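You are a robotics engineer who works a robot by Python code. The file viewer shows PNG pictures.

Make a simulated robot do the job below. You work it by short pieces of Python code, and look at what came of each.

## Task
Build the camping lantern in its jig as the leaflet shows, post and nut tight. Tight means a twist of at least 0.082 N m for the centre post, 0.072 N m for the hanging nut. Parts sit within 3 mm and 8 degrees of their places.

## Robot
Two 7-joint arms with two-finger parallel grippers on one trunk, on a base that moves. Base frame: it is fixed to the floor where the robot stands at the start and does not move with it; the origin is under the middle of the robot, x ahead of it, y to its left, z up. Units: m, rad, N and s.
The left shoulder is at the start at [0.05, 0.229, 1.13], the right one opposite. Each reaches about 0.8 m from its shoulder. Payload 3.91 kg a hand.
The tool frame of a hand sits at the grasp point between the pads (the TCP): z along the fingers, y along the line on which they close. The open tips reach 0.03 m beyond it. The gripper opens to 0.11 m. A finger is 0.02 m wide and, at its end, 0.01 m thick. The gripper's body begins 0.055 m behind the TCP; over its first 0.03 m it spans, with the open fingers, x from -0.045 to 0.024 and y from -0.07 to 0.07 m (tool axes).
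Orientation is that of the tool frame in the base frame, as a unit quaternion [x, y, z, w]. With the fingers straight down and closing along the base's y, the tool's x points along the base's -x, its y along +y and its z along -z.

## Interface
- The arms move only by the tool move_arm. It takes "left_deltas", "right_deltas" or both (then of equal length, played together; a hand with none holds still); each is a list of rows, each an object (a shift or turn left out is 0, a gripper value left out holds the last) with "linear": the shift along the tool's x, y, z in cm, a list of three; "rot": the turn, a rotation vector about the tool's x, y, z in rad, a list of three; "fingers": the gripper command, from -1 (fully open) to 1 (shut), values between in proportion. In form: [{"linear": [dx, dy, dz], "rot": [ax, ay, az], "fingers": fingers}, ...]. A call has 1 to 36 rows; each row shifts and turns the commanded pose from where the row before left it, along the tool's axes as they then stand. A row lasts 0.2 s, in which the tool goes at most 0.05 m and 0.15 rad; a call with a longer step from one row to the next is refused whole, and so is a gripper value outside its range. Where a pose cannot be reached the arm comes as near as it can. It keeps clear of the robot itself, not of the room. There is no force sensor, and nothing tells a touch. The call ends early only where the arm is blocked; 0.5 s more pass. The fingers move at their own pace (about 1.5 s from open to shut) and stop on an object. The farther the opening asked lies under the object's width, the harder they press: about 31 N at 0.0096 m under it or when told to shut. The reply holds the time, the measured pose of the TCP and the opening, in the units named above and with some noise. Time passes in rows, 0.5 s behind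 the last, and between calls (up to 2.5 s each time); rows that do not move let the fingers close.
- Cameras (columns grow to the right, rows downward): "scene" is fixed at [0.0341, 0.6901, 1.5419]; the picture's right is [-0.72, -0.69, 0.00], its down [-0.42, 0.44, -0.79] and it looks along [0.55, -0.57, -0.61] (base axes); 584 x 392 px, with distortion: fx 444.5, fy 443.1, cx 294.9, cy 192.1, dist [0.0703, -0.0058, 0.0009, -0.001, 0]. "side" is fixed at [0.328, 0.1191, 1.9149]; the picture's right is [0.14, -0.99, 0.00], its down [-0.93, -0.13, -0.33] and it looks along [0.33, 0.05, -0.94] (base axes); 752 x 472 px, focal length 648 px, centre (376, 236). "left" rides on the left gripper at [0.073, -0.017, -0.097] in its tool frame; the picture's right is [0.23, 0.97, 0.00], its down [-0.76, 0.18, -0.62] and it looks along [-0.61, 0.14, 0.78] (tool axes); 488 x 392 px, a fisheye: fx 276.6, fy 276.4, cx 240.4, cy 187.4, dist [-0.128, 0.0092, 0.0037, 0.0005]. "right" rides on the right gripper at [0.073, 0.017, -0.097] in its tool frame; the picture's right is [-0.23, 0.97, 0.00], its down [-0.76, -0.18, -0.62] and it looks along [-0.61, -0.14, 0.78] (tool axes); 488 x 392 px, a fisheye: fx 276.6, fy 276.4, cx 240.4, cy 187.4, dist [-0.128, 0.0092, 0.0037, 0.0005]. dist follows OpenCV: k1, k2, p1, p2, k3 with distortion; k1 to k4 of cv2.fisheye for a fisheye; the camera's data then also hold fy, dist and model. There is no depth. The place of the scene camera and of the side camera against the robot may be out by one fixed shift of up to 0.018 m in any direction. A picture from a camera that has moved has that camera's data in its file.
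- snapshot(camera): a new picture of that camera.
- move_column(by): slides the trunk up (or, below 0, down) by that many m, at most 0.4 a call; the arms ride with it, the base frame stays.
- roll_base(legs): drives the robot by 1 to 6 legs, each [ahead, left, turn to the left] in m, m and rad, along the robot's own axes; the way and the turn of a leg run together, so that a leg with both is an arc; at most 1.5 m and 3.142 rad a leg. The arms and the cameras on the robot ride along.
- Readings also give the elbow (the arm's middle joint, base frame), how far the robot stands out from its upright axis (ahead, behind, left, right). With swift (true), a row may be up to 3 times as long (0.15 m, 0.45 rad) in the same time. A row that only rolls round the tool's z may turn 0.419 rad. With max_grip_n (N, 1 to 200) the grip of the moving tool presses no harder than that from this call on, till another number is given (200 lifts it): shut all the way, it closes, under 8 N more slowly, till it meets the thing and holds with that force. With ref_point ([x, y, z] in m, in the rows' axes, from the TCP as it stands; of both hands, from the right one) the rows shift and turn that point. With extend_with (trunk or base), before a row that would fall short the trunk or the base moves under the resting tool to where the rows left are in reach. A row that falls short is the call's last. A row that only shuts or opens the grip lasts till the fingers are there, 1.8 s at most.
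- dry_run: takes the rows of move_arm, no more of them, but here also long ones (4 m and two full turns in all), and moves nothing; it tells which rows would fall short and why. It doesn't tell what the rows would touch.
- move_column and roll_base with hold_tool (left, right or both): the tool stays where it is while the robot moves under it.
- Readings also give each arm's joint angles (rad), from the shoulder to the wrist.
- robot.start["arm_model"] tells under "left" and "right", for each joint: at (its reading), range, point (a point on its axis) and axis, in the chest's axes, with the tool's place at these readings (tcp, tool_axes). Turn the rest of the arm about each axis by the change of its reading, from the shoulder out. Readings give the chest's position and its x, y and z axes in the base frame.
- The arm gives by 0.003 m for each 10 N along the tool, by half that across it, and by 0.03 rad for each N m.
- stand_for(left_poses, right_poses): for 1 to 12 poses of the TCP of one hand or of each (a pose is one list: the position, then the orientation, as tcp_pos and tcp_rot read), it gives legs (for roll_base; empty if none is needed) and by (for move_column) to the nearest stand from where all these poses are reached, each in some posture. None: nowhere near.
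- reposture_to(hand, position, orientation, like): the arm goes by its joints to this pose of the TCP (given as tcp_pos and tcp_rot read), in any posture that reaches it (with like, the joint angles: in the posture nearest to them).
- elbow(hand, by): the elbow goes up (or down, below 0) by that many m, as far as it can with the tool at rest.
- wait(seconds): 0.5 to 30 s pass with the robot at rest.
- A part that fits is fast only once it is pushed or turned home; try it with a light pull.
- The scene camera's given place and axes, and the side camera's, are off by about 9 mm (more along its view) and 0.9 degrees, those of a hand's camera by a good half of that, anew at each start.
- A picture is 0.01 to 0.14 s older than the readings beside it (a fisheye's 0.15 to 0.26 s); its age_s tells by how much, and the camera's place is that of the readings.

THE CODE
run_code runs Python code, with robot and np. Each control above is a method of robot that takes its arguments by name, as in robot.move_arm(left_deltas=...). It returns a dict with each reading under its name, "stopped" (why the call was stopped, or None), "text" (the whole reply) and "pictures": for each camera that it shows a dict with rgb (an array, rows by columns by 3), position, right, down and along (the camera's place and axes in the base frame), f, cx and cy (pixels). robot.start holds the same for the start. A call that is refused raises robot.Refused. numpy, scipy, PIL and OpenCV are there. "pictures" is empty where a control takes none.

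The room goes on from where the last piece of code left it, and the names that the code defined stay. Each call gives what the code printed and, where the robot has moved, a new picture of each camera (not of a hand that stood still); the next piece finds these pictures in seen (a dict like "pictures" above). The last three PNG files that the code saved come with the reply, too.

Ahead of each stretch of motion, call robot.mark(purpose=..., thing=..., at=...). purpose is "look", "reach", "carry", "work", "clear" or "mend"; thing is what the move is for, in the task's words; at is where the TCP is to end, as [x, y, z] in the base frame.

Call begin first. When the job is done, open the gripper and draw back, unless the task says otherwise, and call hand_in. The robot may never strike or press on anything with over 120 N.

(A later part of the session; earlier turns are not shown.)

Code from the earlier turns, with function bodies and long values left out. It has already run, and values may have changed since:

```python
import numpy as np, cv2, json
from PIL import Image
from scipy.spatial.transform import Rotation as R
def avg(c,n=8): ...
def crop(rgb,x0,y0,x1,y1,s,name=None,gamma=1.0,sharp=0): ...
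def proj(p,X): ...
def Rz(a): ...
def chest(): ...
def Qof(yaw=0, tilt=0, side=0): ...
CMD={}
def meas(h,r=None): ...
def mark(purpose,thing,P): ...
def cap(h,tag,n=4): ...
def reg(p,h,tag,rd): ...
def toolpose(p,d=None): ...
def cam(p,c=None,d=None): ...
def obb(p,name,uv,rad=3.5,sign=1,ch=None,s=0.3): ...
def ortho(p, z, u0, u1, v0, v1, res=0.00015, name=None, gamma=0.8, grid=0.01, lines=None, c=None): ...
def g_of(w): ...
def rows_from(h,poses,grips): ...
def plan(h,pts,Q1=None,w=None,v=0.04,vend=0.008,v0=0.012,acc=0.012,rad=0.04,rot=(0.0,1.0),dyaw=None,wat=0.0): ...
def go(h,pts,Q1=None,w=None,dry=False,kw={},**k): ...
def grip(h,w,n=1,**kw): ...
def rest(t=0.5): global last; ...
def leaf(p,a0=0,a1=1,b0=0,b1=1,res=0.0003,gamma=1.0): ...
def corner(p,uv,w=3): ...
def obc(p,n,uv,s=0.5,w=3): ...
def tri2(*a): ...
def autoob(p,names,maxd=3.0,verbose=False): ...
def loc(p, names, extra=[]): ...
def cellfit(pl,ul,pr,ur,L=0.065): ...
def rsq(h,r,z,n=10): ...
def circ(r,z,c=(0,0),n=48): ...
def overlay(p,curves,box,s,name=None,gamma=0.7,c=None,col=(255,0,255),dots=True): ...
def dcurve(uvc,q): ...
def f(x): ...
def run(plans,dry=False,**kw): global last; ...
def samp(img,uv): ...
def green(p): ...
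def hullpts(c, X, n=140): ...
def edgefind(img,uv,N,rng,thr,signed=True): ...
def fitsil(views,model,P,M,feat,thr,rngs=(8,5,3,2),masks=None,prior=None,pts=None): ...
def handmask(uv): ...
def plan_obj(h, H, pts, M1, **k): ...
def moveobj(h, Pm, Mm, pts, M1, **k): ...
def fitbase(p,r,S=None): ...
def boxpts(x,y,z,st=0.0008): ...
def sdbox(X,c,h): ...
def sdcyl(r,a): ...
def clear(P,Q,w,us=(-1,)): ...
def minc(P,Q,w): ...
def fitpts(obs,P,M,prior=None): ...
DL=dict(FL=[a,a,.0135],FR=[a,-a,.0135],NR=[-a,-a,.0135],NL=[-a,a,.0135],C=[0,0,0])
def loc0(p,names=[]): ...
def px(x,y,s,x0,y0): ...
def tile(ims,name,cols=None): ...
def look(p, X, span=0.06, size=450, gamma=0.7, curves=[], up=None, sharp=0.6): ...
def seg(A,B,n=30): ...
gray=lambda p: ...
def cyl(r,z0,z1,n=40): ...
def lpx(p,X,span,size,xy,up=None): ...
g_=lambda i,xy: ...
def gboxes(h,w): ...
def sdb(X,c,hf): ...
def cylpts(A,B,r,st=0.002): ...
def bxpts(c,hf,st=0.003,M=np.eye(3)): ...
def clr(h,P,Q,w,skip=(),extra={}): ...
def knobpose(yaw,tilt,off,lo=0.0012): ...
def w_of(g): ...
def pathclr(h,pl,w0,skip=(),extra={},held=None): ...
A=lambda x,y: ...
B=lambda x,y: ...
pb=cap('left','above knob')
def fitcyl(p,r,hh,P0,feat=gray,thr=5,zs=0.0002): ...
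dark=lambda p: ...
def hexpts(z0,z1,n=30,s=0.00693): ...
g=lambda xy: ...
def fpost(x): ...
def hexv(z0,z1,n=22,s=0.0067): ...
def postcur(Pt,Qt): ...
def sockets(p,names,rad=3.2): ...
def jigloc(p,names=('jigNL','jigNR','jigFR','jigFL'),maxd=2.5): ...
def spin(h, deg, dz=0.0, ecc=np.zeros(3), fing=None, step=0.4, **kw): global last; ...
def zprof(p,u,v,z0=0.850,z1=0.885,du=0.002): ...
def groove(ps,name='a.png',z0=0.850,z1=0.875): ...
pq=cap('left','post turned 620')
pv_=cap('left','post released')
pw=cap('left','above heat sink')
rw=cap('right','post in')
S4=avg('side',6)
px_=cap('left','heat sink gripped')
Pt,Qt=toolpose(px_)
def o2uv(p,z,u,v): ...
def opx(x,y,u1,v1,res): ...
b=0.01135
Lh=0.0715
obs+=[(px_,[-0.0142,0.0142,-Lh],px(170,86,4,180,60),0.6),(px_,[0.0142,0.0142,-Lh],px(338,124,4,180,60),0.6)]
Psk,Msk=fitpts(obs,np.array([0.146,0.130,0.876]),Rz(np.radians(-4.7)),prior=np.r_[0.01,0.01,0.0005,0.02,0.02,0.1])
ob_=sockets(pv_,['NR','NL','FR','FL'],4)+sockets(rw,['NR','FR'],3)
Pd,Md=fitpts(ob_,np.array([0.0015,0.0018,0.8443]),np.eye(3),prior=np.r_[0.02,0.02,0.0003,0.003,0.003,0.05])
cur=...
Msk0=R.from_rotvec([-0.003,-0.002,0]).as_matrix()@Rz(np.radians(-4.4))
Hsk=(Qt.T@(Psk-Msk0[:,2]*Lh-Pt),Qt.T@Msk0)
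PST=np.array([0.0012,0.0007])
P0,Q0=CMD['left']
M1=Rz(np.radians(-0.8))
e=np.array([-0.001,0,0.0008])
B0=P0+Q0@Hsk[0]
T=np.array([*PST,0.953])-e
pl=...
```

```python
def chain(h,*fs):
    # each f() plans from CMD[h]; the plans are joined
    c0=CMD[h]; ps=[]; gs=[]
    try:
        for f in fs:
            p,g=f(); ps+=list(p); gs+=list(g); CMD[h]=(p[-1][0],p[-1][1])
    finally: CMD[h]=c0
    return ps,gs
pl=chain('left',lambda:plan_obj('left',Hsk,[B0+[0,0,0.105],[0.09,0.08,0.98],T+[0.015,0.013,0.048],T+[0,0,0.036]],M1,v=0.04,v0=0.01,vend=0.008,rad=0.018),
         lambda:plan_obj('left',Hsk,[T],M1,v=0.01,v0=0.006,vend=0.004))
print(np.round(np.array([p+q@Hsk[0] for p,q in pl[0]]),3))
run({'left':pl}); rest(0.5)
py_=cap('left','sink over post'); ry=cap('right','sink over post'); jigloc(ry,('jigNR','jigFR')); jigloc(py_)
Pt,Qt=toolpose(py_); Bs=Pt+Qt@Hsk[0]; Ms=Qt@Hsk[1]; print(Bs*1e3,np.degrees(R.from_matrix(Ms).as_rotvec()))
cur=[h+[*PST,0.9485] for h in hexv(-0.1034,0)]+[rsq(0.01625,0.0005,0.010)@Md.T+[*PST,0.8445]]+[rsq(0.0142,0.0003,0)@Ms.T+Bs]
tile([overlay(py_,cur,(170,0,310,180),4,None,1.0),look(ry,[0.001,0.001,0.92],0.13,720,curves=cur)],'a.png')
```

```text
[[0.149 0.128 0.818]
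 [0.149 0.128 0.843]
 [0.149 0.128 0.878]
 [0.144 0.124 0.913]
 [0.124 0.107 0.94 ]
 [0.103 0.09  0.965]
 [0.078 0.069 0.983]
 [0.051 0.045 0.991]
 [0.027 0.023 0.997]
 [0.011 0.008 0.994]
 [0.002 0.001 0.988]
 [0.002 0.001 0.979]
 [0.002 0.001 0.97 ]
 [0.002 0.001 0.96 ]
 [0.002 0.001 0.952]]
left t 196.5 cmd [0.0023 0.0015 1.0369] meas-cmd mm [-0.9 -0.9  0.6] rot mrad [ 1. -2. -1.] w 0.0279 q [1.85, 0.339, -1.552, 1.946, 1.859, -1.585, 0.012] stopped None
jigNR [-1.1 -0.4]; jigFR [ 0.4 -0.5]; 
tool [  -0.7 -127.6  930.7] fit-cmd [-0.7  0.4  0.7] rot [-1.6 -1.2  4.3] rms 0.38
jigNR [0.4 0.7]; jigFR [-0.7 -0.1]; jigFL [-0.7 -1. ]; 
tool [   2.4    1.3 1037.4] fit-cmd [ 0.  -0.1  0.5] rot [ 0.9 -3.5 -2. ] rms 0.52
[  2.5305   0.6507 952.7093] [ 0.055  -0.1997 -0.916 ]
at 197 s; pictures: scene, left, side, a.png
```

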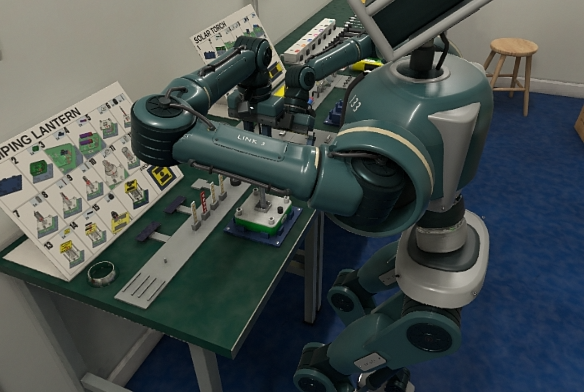

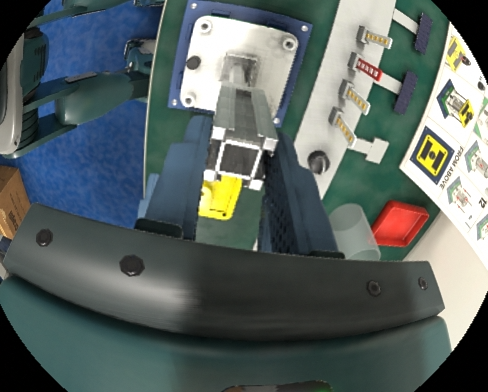

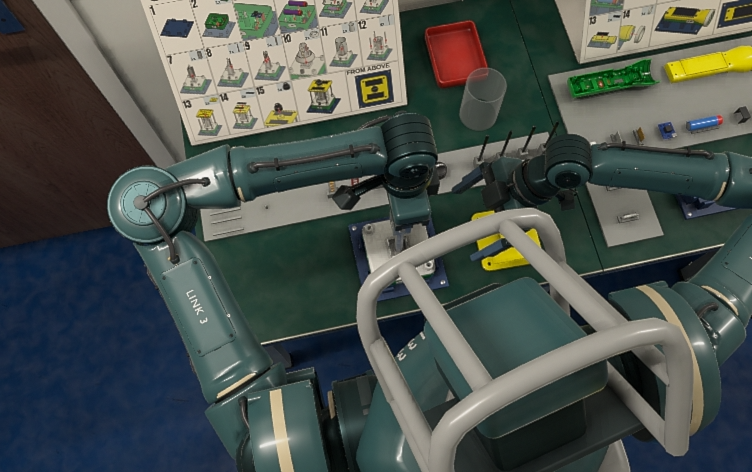

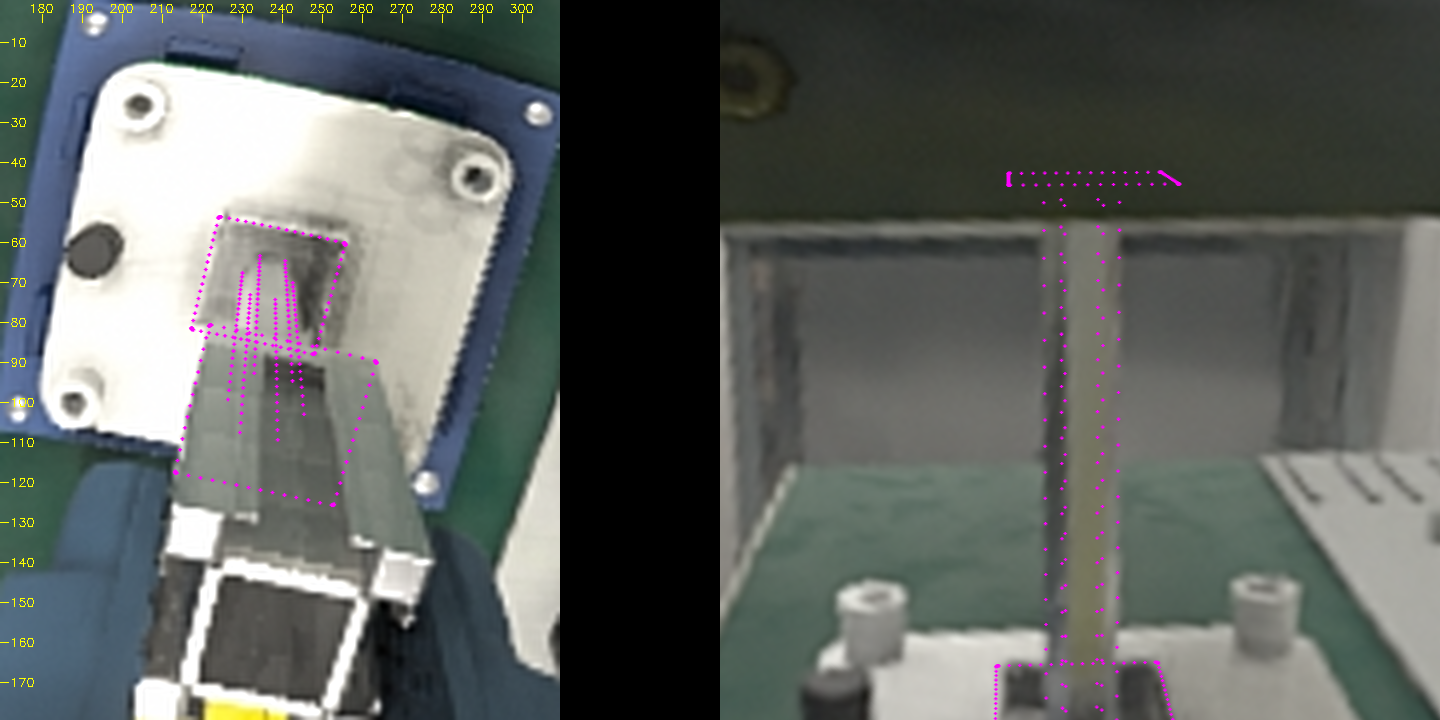

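```python
obb(py_,'jigNL',(193.5,5.5),2.2); Pt,Qt=loc(py_,[]); Bs=Pt+Qt@Hsk[0]; Ms=Qt@Hsk[1]; print(Bs*1e3,np.degrees(R.from_matrix(Ms).as_rotvec()))
sil=[seg([PST[0]+s*0.0065,PST[1],0.845],[PST[0]+s*0.0065,PST[1],0.9485],14) for s in(-1,1)]
cur=sil+[rsq(0.0142,0.0003,0)@Ms.T+Bs]+[circ(0.0033,0,DL[n][:2],12)@Md.T+[*PST,0.8445+0.0135] for n in('NR','NL','FR','FL')]
S5=avg('side',8); reg(S5,'side','sink over post',None); C5=avg('scene',8); reg(C5,'scene','sink over post',None)
tile([overlay(py_,cur,(180,15,300,115),6,None,1.8),look(S5,[0.001,0.001,0.94],0.1,600,curves=sil+[rsq(0.0142,0.0003,0)@Ms.T+Bs])],'a.png')
tile([crop(py_['rgb'],210,45,275,105,11,None,1.8,0.5),look(C5,[0.001,0.001,0.94],0.1,660,curves=sil+[rsq(0.0142,0.0003,0)@Ms.T+Bs])],'b.png')
```

```text
tool [   2.1    1.2 1037.6] fit-cmd [-0.2 -0.3  0.7] rot [ 0.9 -3.  -0.8] rms 0.58
[  2.2579   0.4877 952.8801] [ 0.0502 -0.1725 -0.8459]
at 197 s; pictures: a.png, b.png
```

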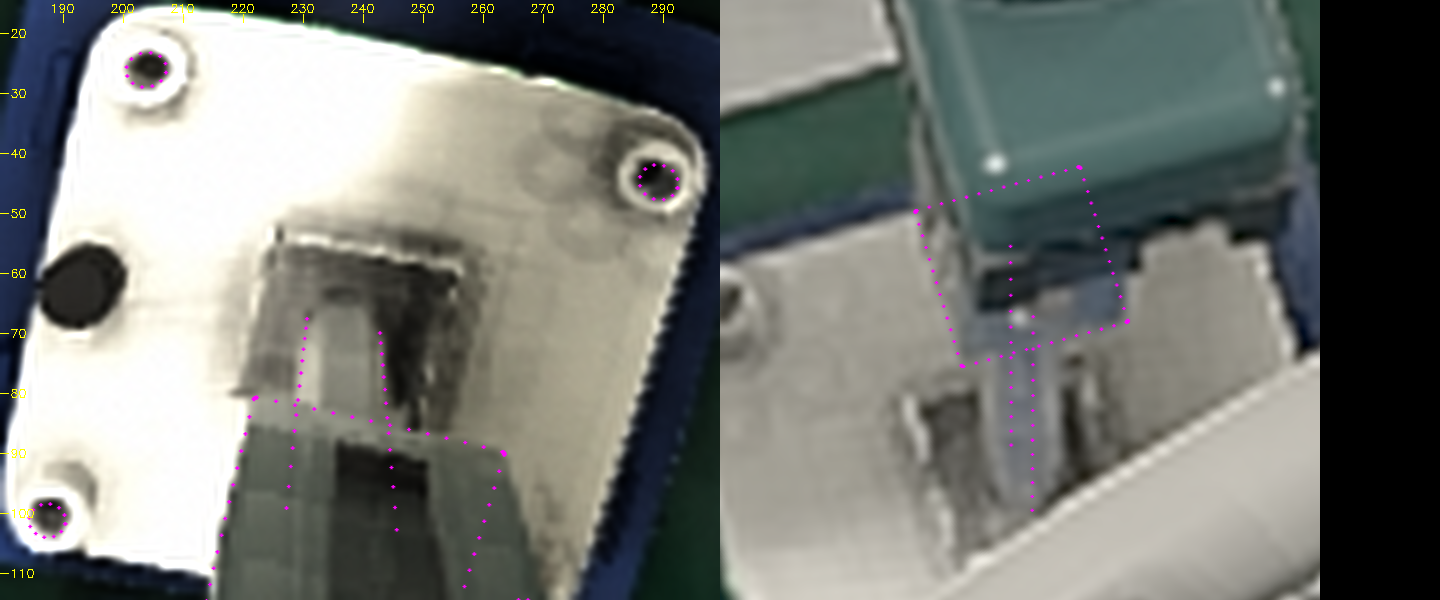

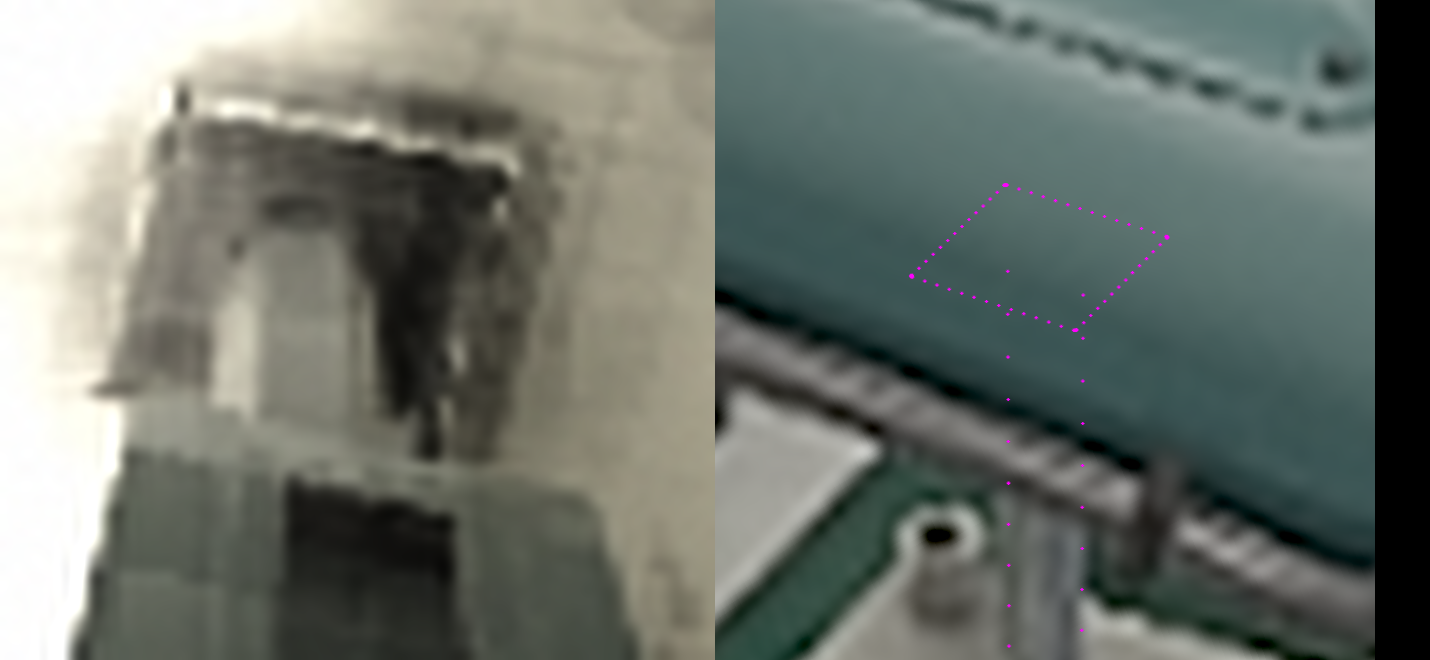

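```python
P0,Q0=CMD['left']
go('left',[P0+[-0.0009,0.0002,-0.002],P0+[-0.0009,0.0002,-0.011]],Q0,v=0.004,v0=0.003,vend=0.003,rad=0.001)
ez=meas('left')[0][2]-CMD['left'][0][2]
if ez<0.0028:
    P0,Q0=CMD['left']
    go('left',[P0+[0,0,-0.0835]],Q0,v=0.014,v0=0.008,vend=0.004)
rest(0.5)
pz=cap('left','sink above socket'); rz=cap('right','sink above socket'); jigloc(rz,('jigNR','jigFR')); jigloc(pz)
Pt,Qt=toolpose(pz); Bs=Pt+Qt@Hsk[0]; Ms=Qt@Hsk[1]; print(Bs*1e3,np.degrees(R.from_matrix(Ms).as_rotvec()))
cur=[rsq(0.01625,0.0005,0.010)@Md.T+[*PST,0.8445]]+[rsq(0.0142,0.0003,0)@Ms.T+Bs]
tile([look(p,[0.001,0.001,0.862],0.06,700,curves=cur,gamma=1.2) for p in(pz,rz)],'a.png')
tile([look(p,[0.001,0.001,0.862],0.06,700,gamma=1.2) for p in(pz,rz)],'b.png')
```

```text
left t 197.9 cmd [0.0014 0.0017 1.0259] meas-cmd mm [-1.1  1.5  4.8] rot mrad [ 1. -9. -3.] w 0.0279 q [1.838, 0.34, -1.562, 1.96, 1.838, -1.573, 0.021] stopped None
jigNR [-1.4 -0.5]; jigFR [ 0.3 -0.5]; 
tool [  -1.2 -127.6  930.8] fit-cmd [-1.2  0.4  0.8] rot [-2.4 -1.8  4.1] rms 0.44
jigNL [ 1.1 -1.1]; jigNR [0.9 0.1]; jigFR [-0.5  0.1]; jigFL [-0.1 -1.9]; 
tool [   0.3    2.3 1031.1] fit-cmd [-1.1  0.7  5.2] rot [-0.4 -8.3  0.5] rms 0.8
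[  0.8893   1.5391 946.3729] [-0.0181 -0.4736 -0.7713]
at 198 s; pictures: scene, left, side, a.png, b.png
```

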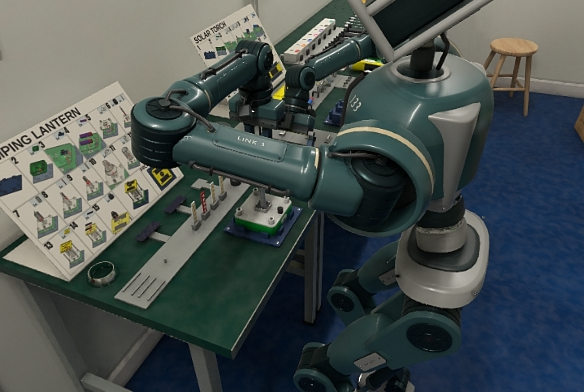

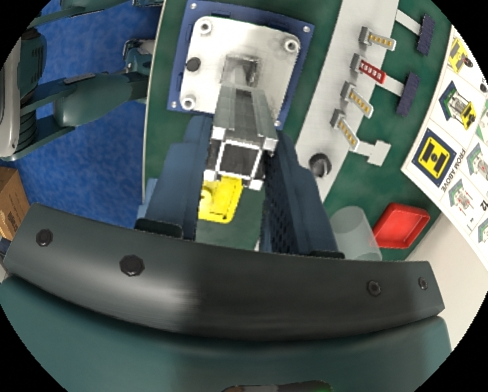

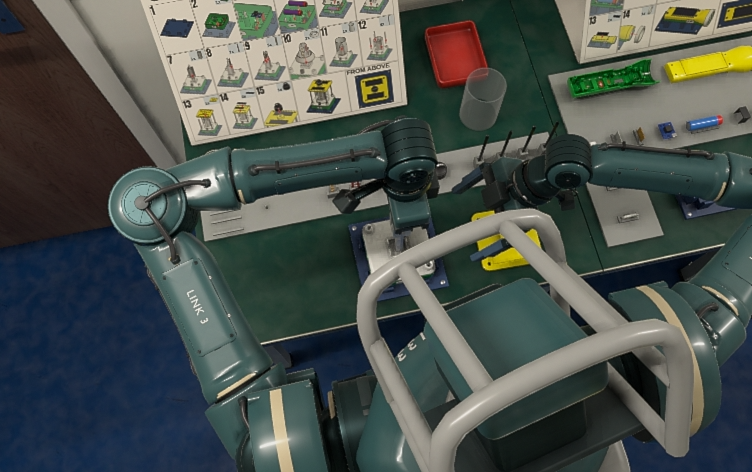

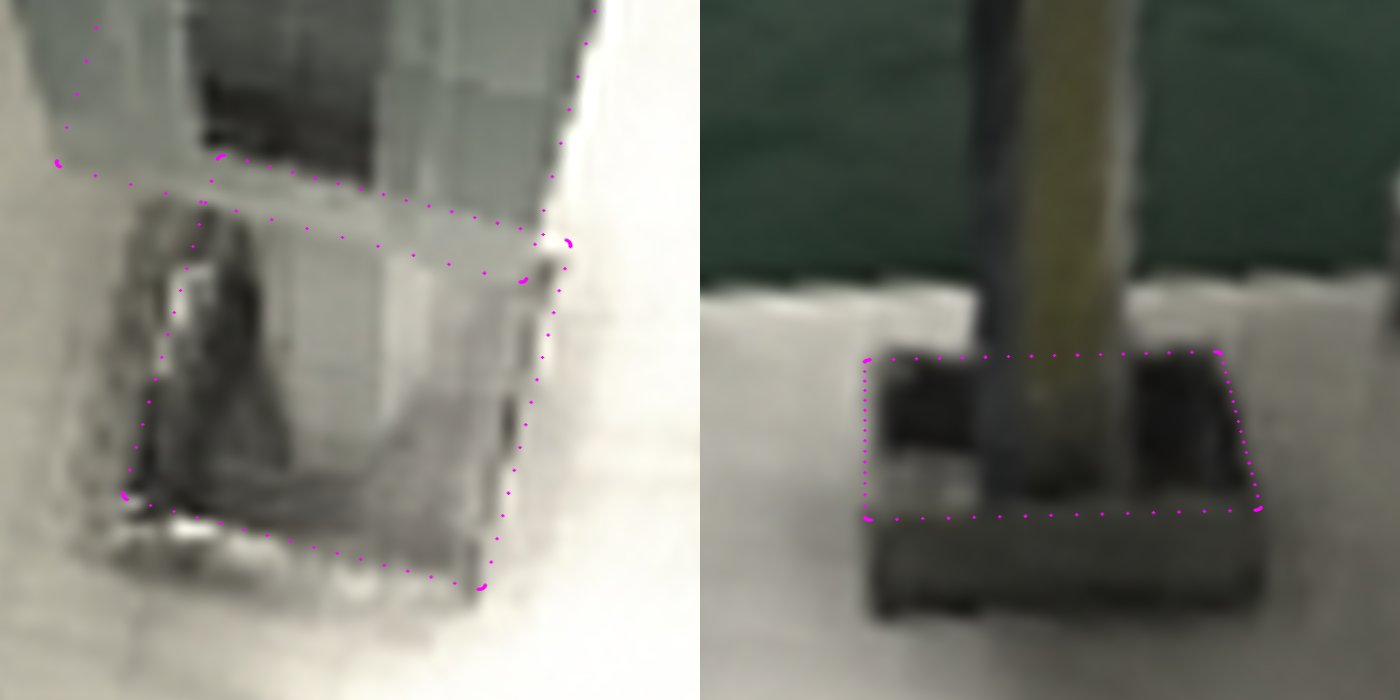

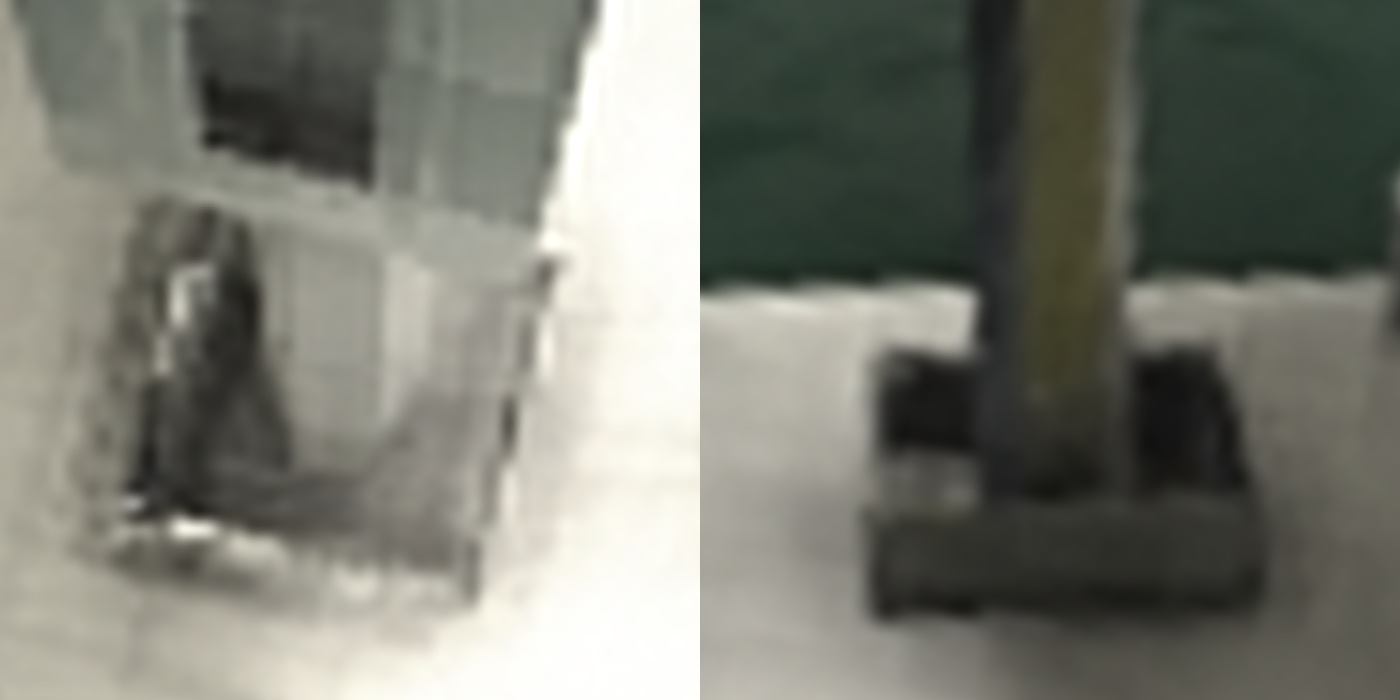

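```python
S6=avg('side',10); reg(S6,'side','sink on shoulder',None)
def vplane(p,axis,d,a0,a1,z0,z1,res=0.00006,gain=1.0,off=0,c=None,gamma=1.0):
    # picture of the vertical plane u=d (axis 0; shows v) or v=d (axis 1; shows u); coordinate grows to the right
    c=c or cam(p); A,Z=np.meshgrid(np.arange(a0,a1,res),np.arange(z1,z0,-res))
    X=np.c_[np.full(A.size,d),A.ravel(),Z.ravel()] if axis==0 else np.c_[A.ravel(),np.full(A.size,d),Z.ravel()]
    uv=proj(c,X).reshape(A.shape+(2,)).astype(np.float32)
    a=cv2.remap(np.asarray(p['rgb'],np.float32),uv[...,0],uv[...,1],cv2.INTER_LANCZOS4); a=(255*(np.clip((a-off)*gain,0,255)/255)**gamma).astype(np.uint8)
    st=0.002 if a1-a0<0.045 else 0.005
    for z in np.arange(np.ceil(z0/0.005)*0.005,z1,0.005):
        y=int((z1-z)/res); cv2.line(a,(0,y),(8,y),(255,0,255),1); cv2.putText(a,'%d'%round(z*1e3),(10,y+4),0,0.35,(255,0,255),1)
    for t in np.arange(np.ceil(a0/st)*st,a1,st):
        x=int(round((t-a0)/res)); cv2.putText(a,'%d'%round(t*1e3),(x-6,20),0,0.35,(255,0,255),1)
        for y in range(0,a.shape[0],40): cv2.line(a,(x,y),(x,y+3),(255,0,255),1)
    return a
tile([vplane(pz,1,0.0157,-0.018,0.02,0.925,0.975,0.00008,1.5,60),vplane(pz,1,0.001,-0.018,0.02,0.86,0.91,0.00008,1.5,60),vplane(rz,1,0.001,-0.018,0.02,0.90,0.95,0.00008,1.8,20,c=cam(rw))],'a.png')
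tile([vplane(S6,0,-0.013,-0.018,0.02,0.925,0.975,0.00008,1.8,30),vplane(S6,0,0.001,-0.018,0.02,0.86,0.91,0.00008,1.8,30),vplane(S4,0,0.001,-0.018,0.02,0.925,0.975,0.00008,1.5,30)],'b.png')
print(cam(S6)['position'],cam(pz)['position'])
```

```text
[-0.3354  0.1032  1.9117] [-0.015   0.0665  1.1216]
at 198 s; pictures: a.png, b.png
```

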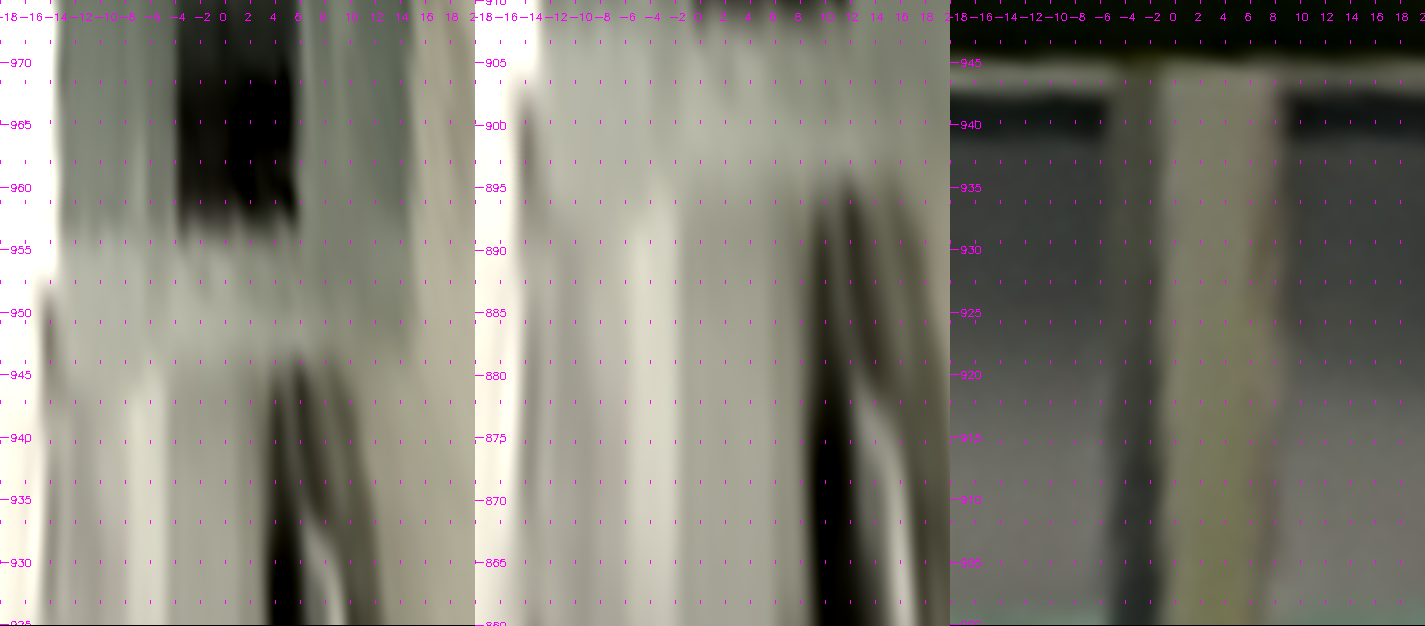

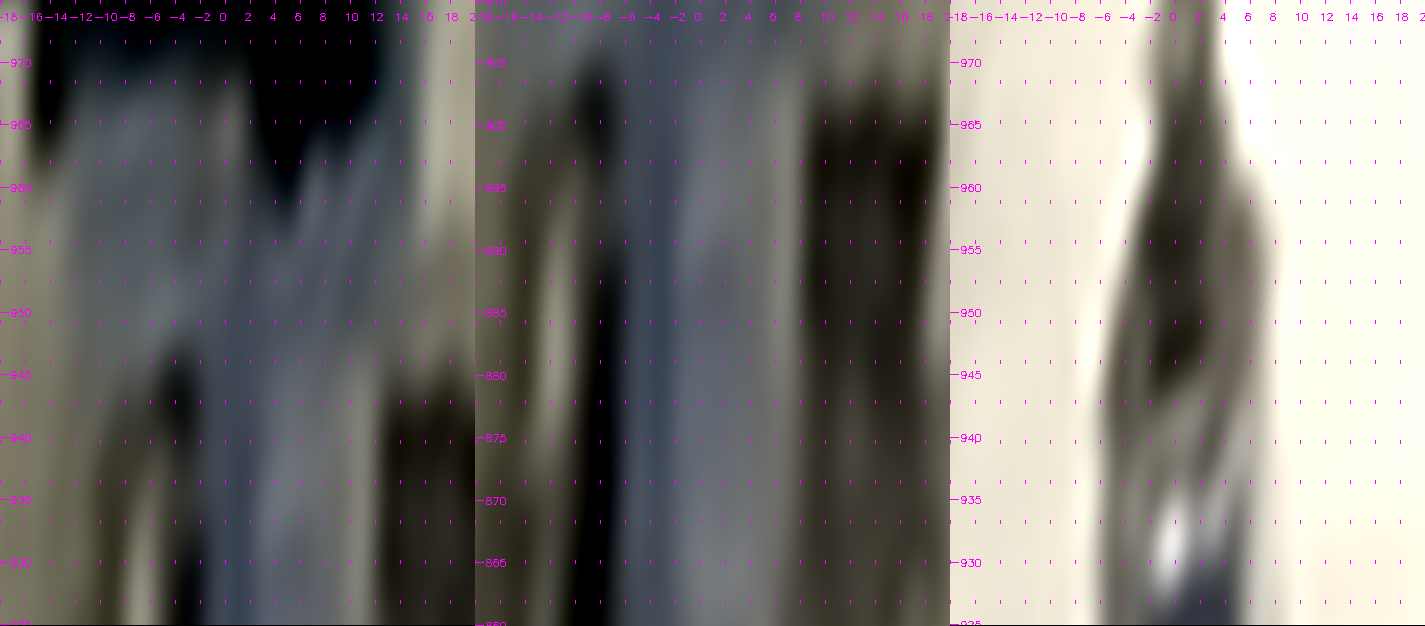

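```python
P0,Q0=CMD['left']
seq=[[0,0,0.002],[0.0002,-0.0001,0.0036],[0.0007,-0.0004,0.0036],[0.0007,-0.0004,0.0034],[0.0007,-0.0004,0.002],[0.0007,-0.0004,0.0]]
run({'left':([(P0+np.array(s),Q0) for s in seq],[1]*len(seq))})
ez=meas('left')[0][2]-CMD['left'][0][2]
if ez<0.0028:
    P0,Q0=CMD['left']
    go('left',[P0+[0,0,-0.0835]],Q0,v=0.014,v0=0.006,vend=0.004)
rest(0.5)
pz=cap('left','sink above socket'); rz=cap('right','sink above socket'); jigloc(pz)
CR=cam(rw)
Pt,Qt=toolpose(pz); Bs=Pt+Qt@Hsk[0]; Ms=Qt@Hsk[1]; print(Bs*1e3,np.degrees(R.from_matrix(Ms).as_rotvec()))
z=Bs[2]
tile([vplane(pz,1,0.0157,-0.02,0.022,z-0.025,z+0.025,0.00008,1.3,40),vplane(rz,1,-0.0145,-0.02,0.022,z-0.025,z+0.025,0.00008,1.6,20,c=CR)],'a.png')
```

```text
left t 200.1 cmd [0.0021 0.0013 1.0259] meas-cmd mm [-1.8  0.2  1. ] rot mrad [ 0. -5. -3.] w 0.0279 q [1.831, 0.34, -1.566, 1.96, 1.833, -1.569, 0.023] stopped None
left t 201.9 cmd [0.0021 0.0013 0.9424] meas-cmd mm [-1.9 -1.8  1. ] rot mrad [-1. -3. -3.] w 0.0279 q [1.693, 0.328, -1.682, 1.991, 1.649, -1.466, 0.052] stopped None
jigNR [1.3 1.6]; jigFL [-0.5 -1.6]; 
tool [  1.3   0.5 943.1] fit-cmd [-0.8 -0.7  0.7] rot [ -0.2  -3.  -10.7] rms 0.72
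[  1.405   -0.2639 858.3585] [-0.0117 -0.1734 -1.4151]
at 202 s; pictures: scene, left, side, a.png
```

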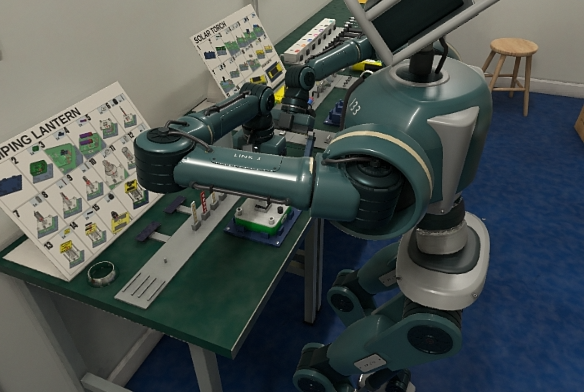

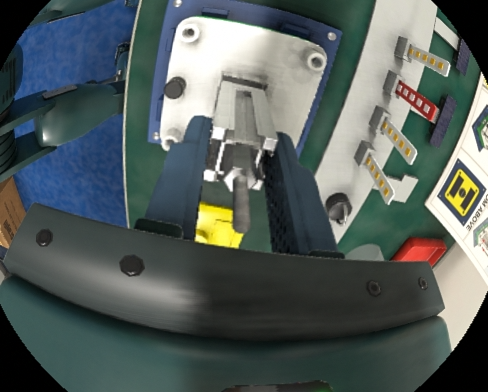

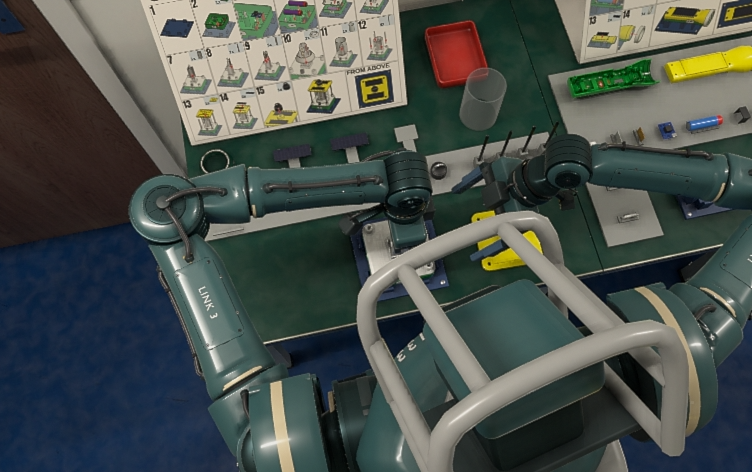

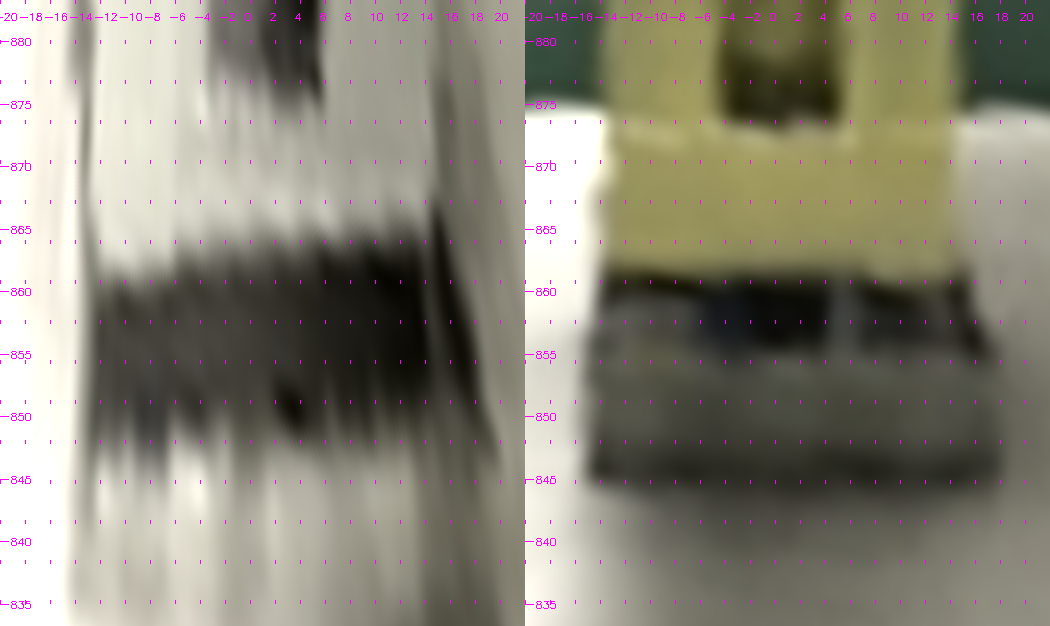

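```python
tile([ortho(pz,0.861,-0.022,0.024,-0.002,0.026,0.00006,None,1.3,0.002),ortho(pz,0.8545,-0.022,0.024,-0.002,0.026,0.00006,None,1.3,0.002)],'a.png')
tile([ortho(pz,0.9302,-0.02,0.022,-0.02,0.022,0.00006,None,1.0,0.005),ortho(pz,0.858,-0.06,0.06,-0.06,0.06,0.00017,None,1.3,0.01)],'b.png')
```

```text
at 202 s; pictures: a.png, b.png
```

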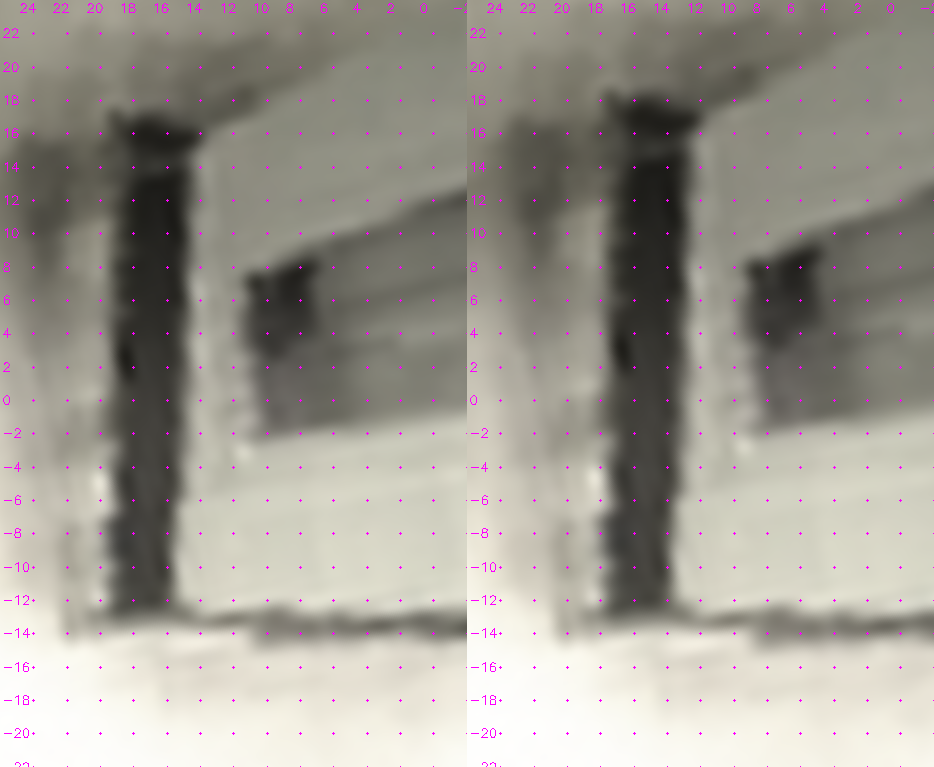

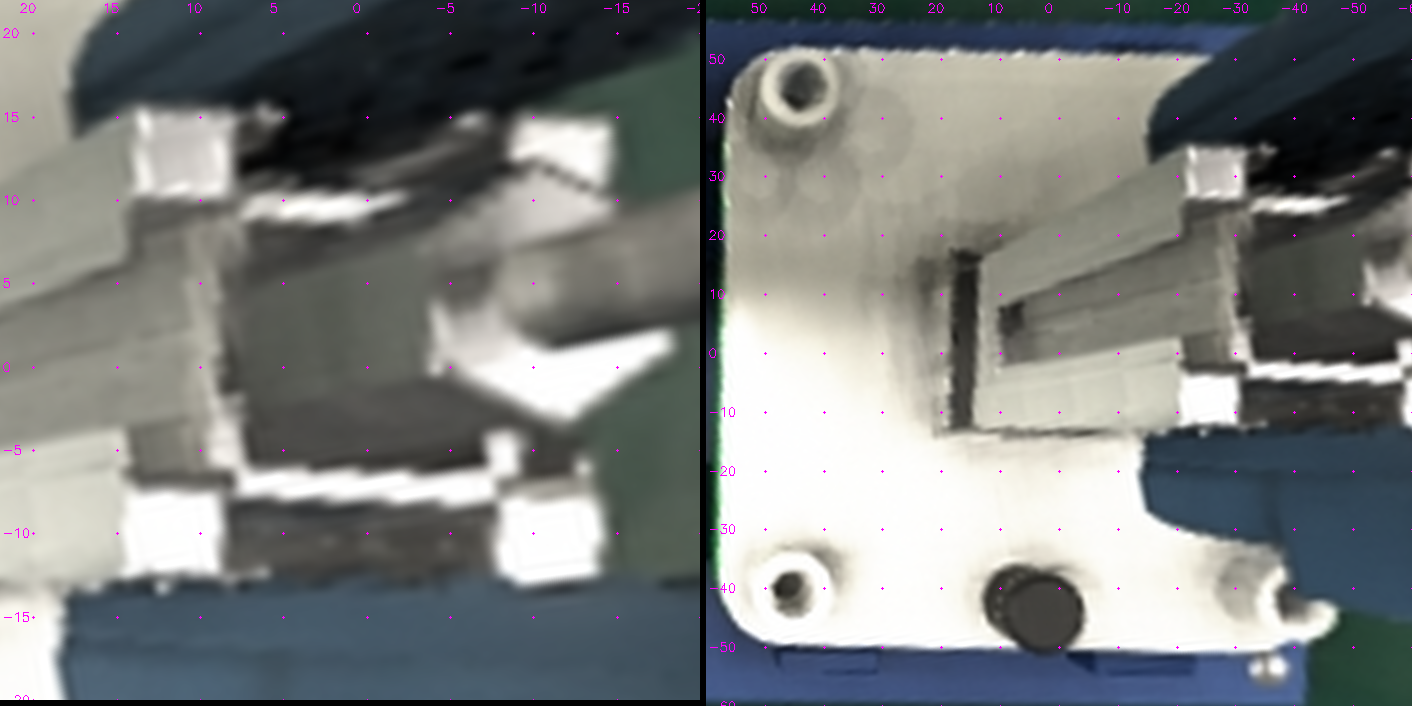

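```python
P0,Q0=CMD['left']; Q1=Rz(np.radians(0.7))@Q0
go('left',[P0+[0.0009,0.001,-0.003],P0+[0.0009,0.001,-0.0105]],Q1,v=0.004,v0=0.003,vend=0.003,rad=0.001,rot=(0,0.4))
ez=meas('left')[0][2]-CMD['left'][0][2]
if ez<0.0028:
    mark('work','heat sink',P0+[0.0009,0.001,-0.0195])
    go('left',[P0+[0.0009,0.001,-0.0195]],Q1,v=0.004,v0=0.003,vend=0.002)
rest(0.5)
pz=cap('left','sink seated'); rz=cap('right','sink seated'); jigloc(pz)
Pt,Qt=toolpose(pz); Bs=Pt+Qt@Hsk[0]; Ms=Qt@Hsk[1]; print(Bs*1e3,np.degrees(R.from_matrix(Ms).as_rotvec()))
tile([vplane(rz,1,-0.0135,-0.02,0.022,0.838,0.92,0.00012,1.6,20,c=CR),crop(pz['rgb'],190,60,300,230,4,None,1.0,0.5)],'a.png')
```

```text
left t 203.2 cmd [0.003  0.0023 0.9319] meas-cmd mm [-0.3 -0.3  0.5] rot mrad [ 1. -2. -1.] w 0.0279 q [1.676, 0.332, -1.698, 1.991, 1.625, -1.452, 0.066] stopped None
left t 204.0 cmd [0.003  0.0023 0.9229] meas-cmd mm [-2.3  0.3  5.2] rot mrad [-2. -1. -2.] w 0.0279 q [1.672, 0.332, -1.719, 1.99, 1.614, -1.431, 0.063] stopped None
jigNR [0.8 0.5]; jigFL [-1.2 -3.5]; 
tool [  1.6   2.3 927.8] fit-cmd [-1.4  0.   4.9] rot [ -1.3  -1.3 -10.7] rms 0.94
[  1.6213   1.3905 843.1067] [-0.0762 -0.0762 -0.7145]
at 205 s; pictures: scene, left, side, a.png
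```

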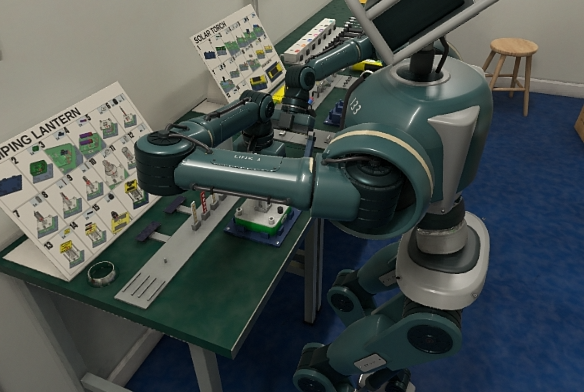

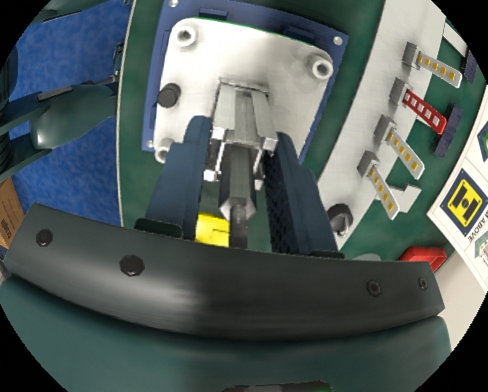

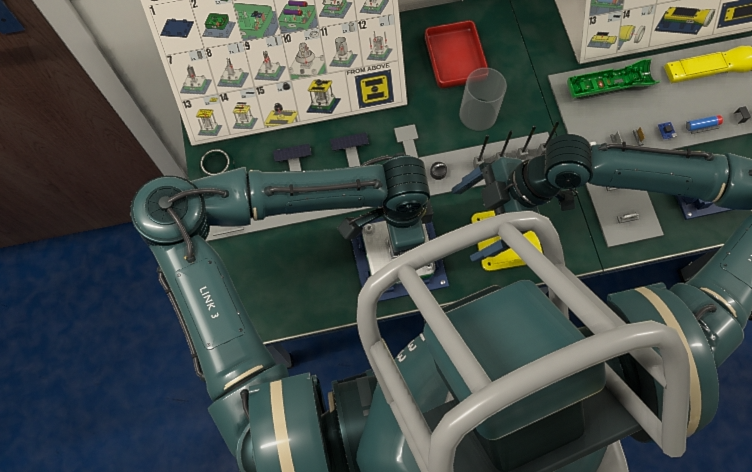

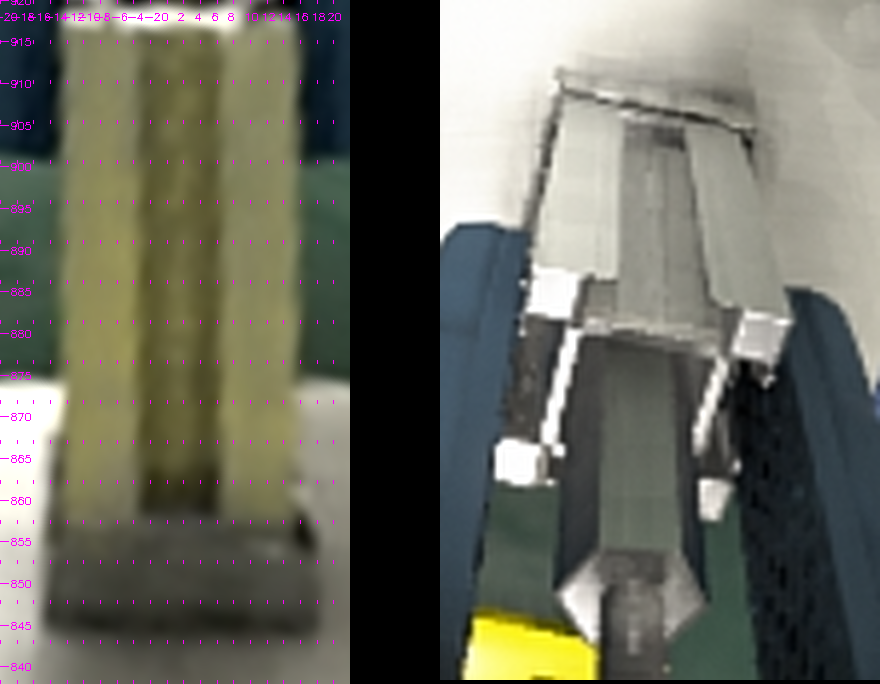

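```python
P0,Q0=CMD['left']
go('left',[P0+[0.0003,0,-0.0025]],Q0,v=0.002,v0=0.002,vend=0.002); rest(0.5)
pz2=cap('left','sink pressed'); rz2=cap('right','sink pressed')
tile([vplane(p,1,-0.0135,-0.02,0.022,0.84,0.875,0.00007,1.6,20,c=dict(CR,rgb=p['rgb'])) for p in(rz,rz2)],'a.png')
tile([vplane(p,1,-0.0135,-0.02,0.022,0.90,0.93,0.00007,1.2,20,c=dict(CR,rgb=p['rgb'])) for p in(rz,rz2)],'b.png')
```

```text
left t 205.0 cmd [0.0033 0.0023 0.9204] meas-cmd mm [-2.5  0.1  7.6] rot mrad [ 1. -2. -1.] w 0.0279 q [1.672, 0.33, -1.719, 1.988, 1.616, -1.433, 0.063] stopped None
at 206 s; pictures: scene, side, a.png, b.png
```

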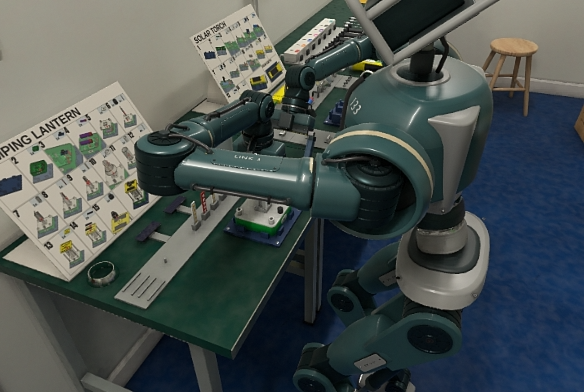

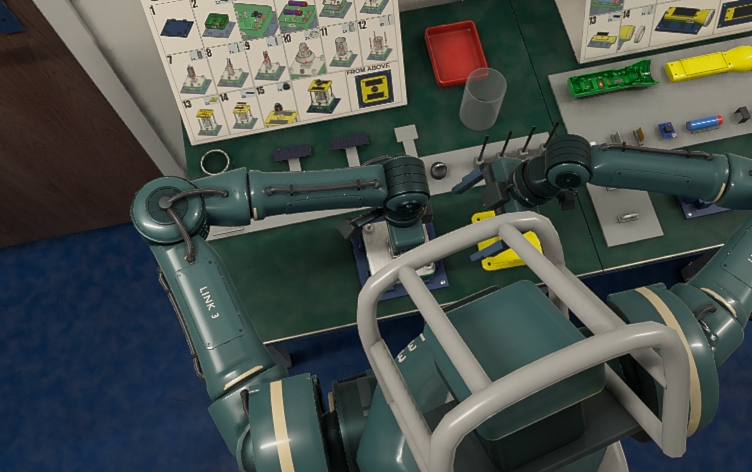

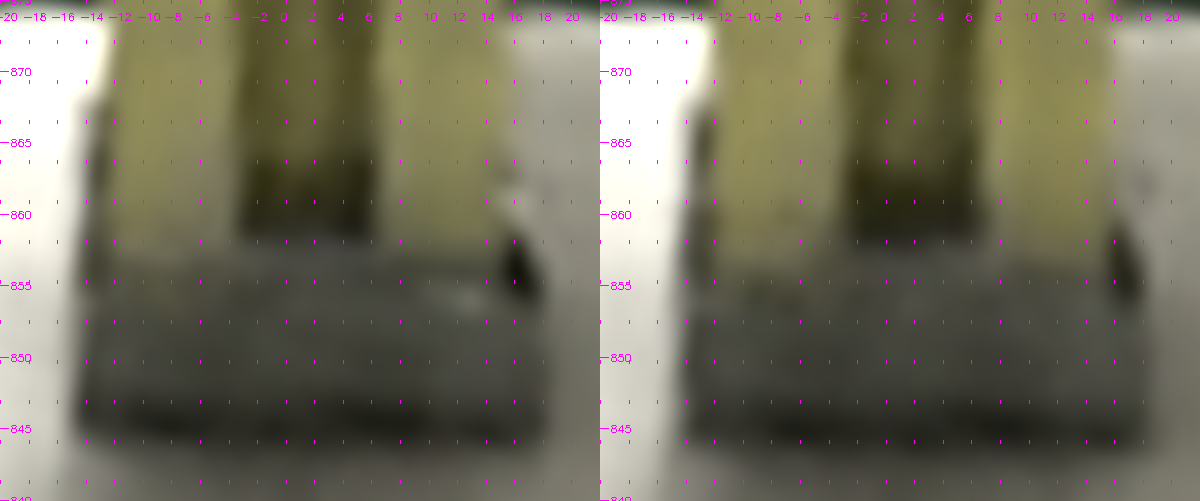

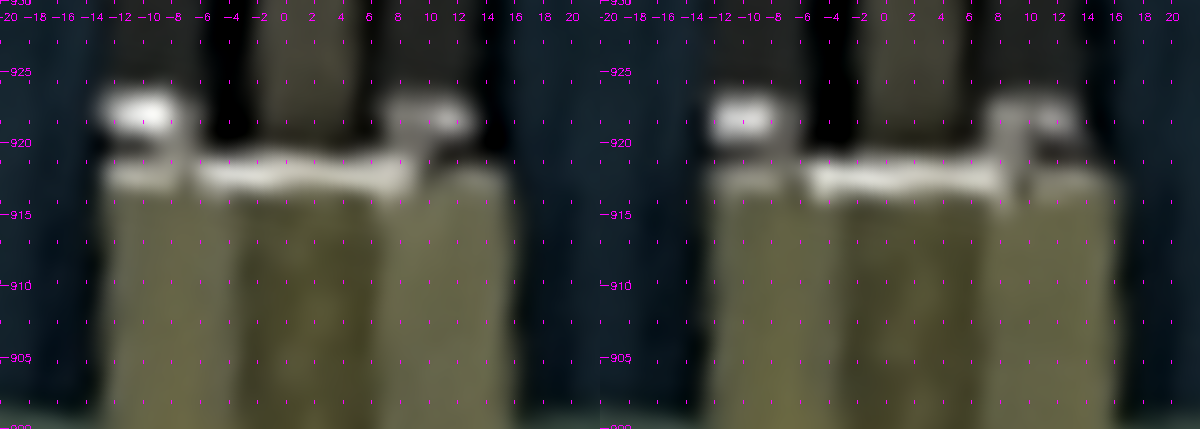

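```python
tile([vplane(p,0,0.139,0.03,0.108,0.80,0.895,0.00014,1.0,0)[:, ::-1] if False else vplane(p,0,0.139,0.03,0.108,0.80,0.895,0.00014,1.0,0) for p in(pb,pq)],'a.png')
tile([ortho(p,0.8857,0.125,0.155,-0.05,0.105,0.00012,None,0.9,0.005) for p in(pw,px_,pz)],'b.png',1)
Image.fromarray(leaf(pw,0.0,1.0,0.0,0.7)).save('c.png')
```

```text
at 206 s; pictures: a.png, b.png, c.png
```

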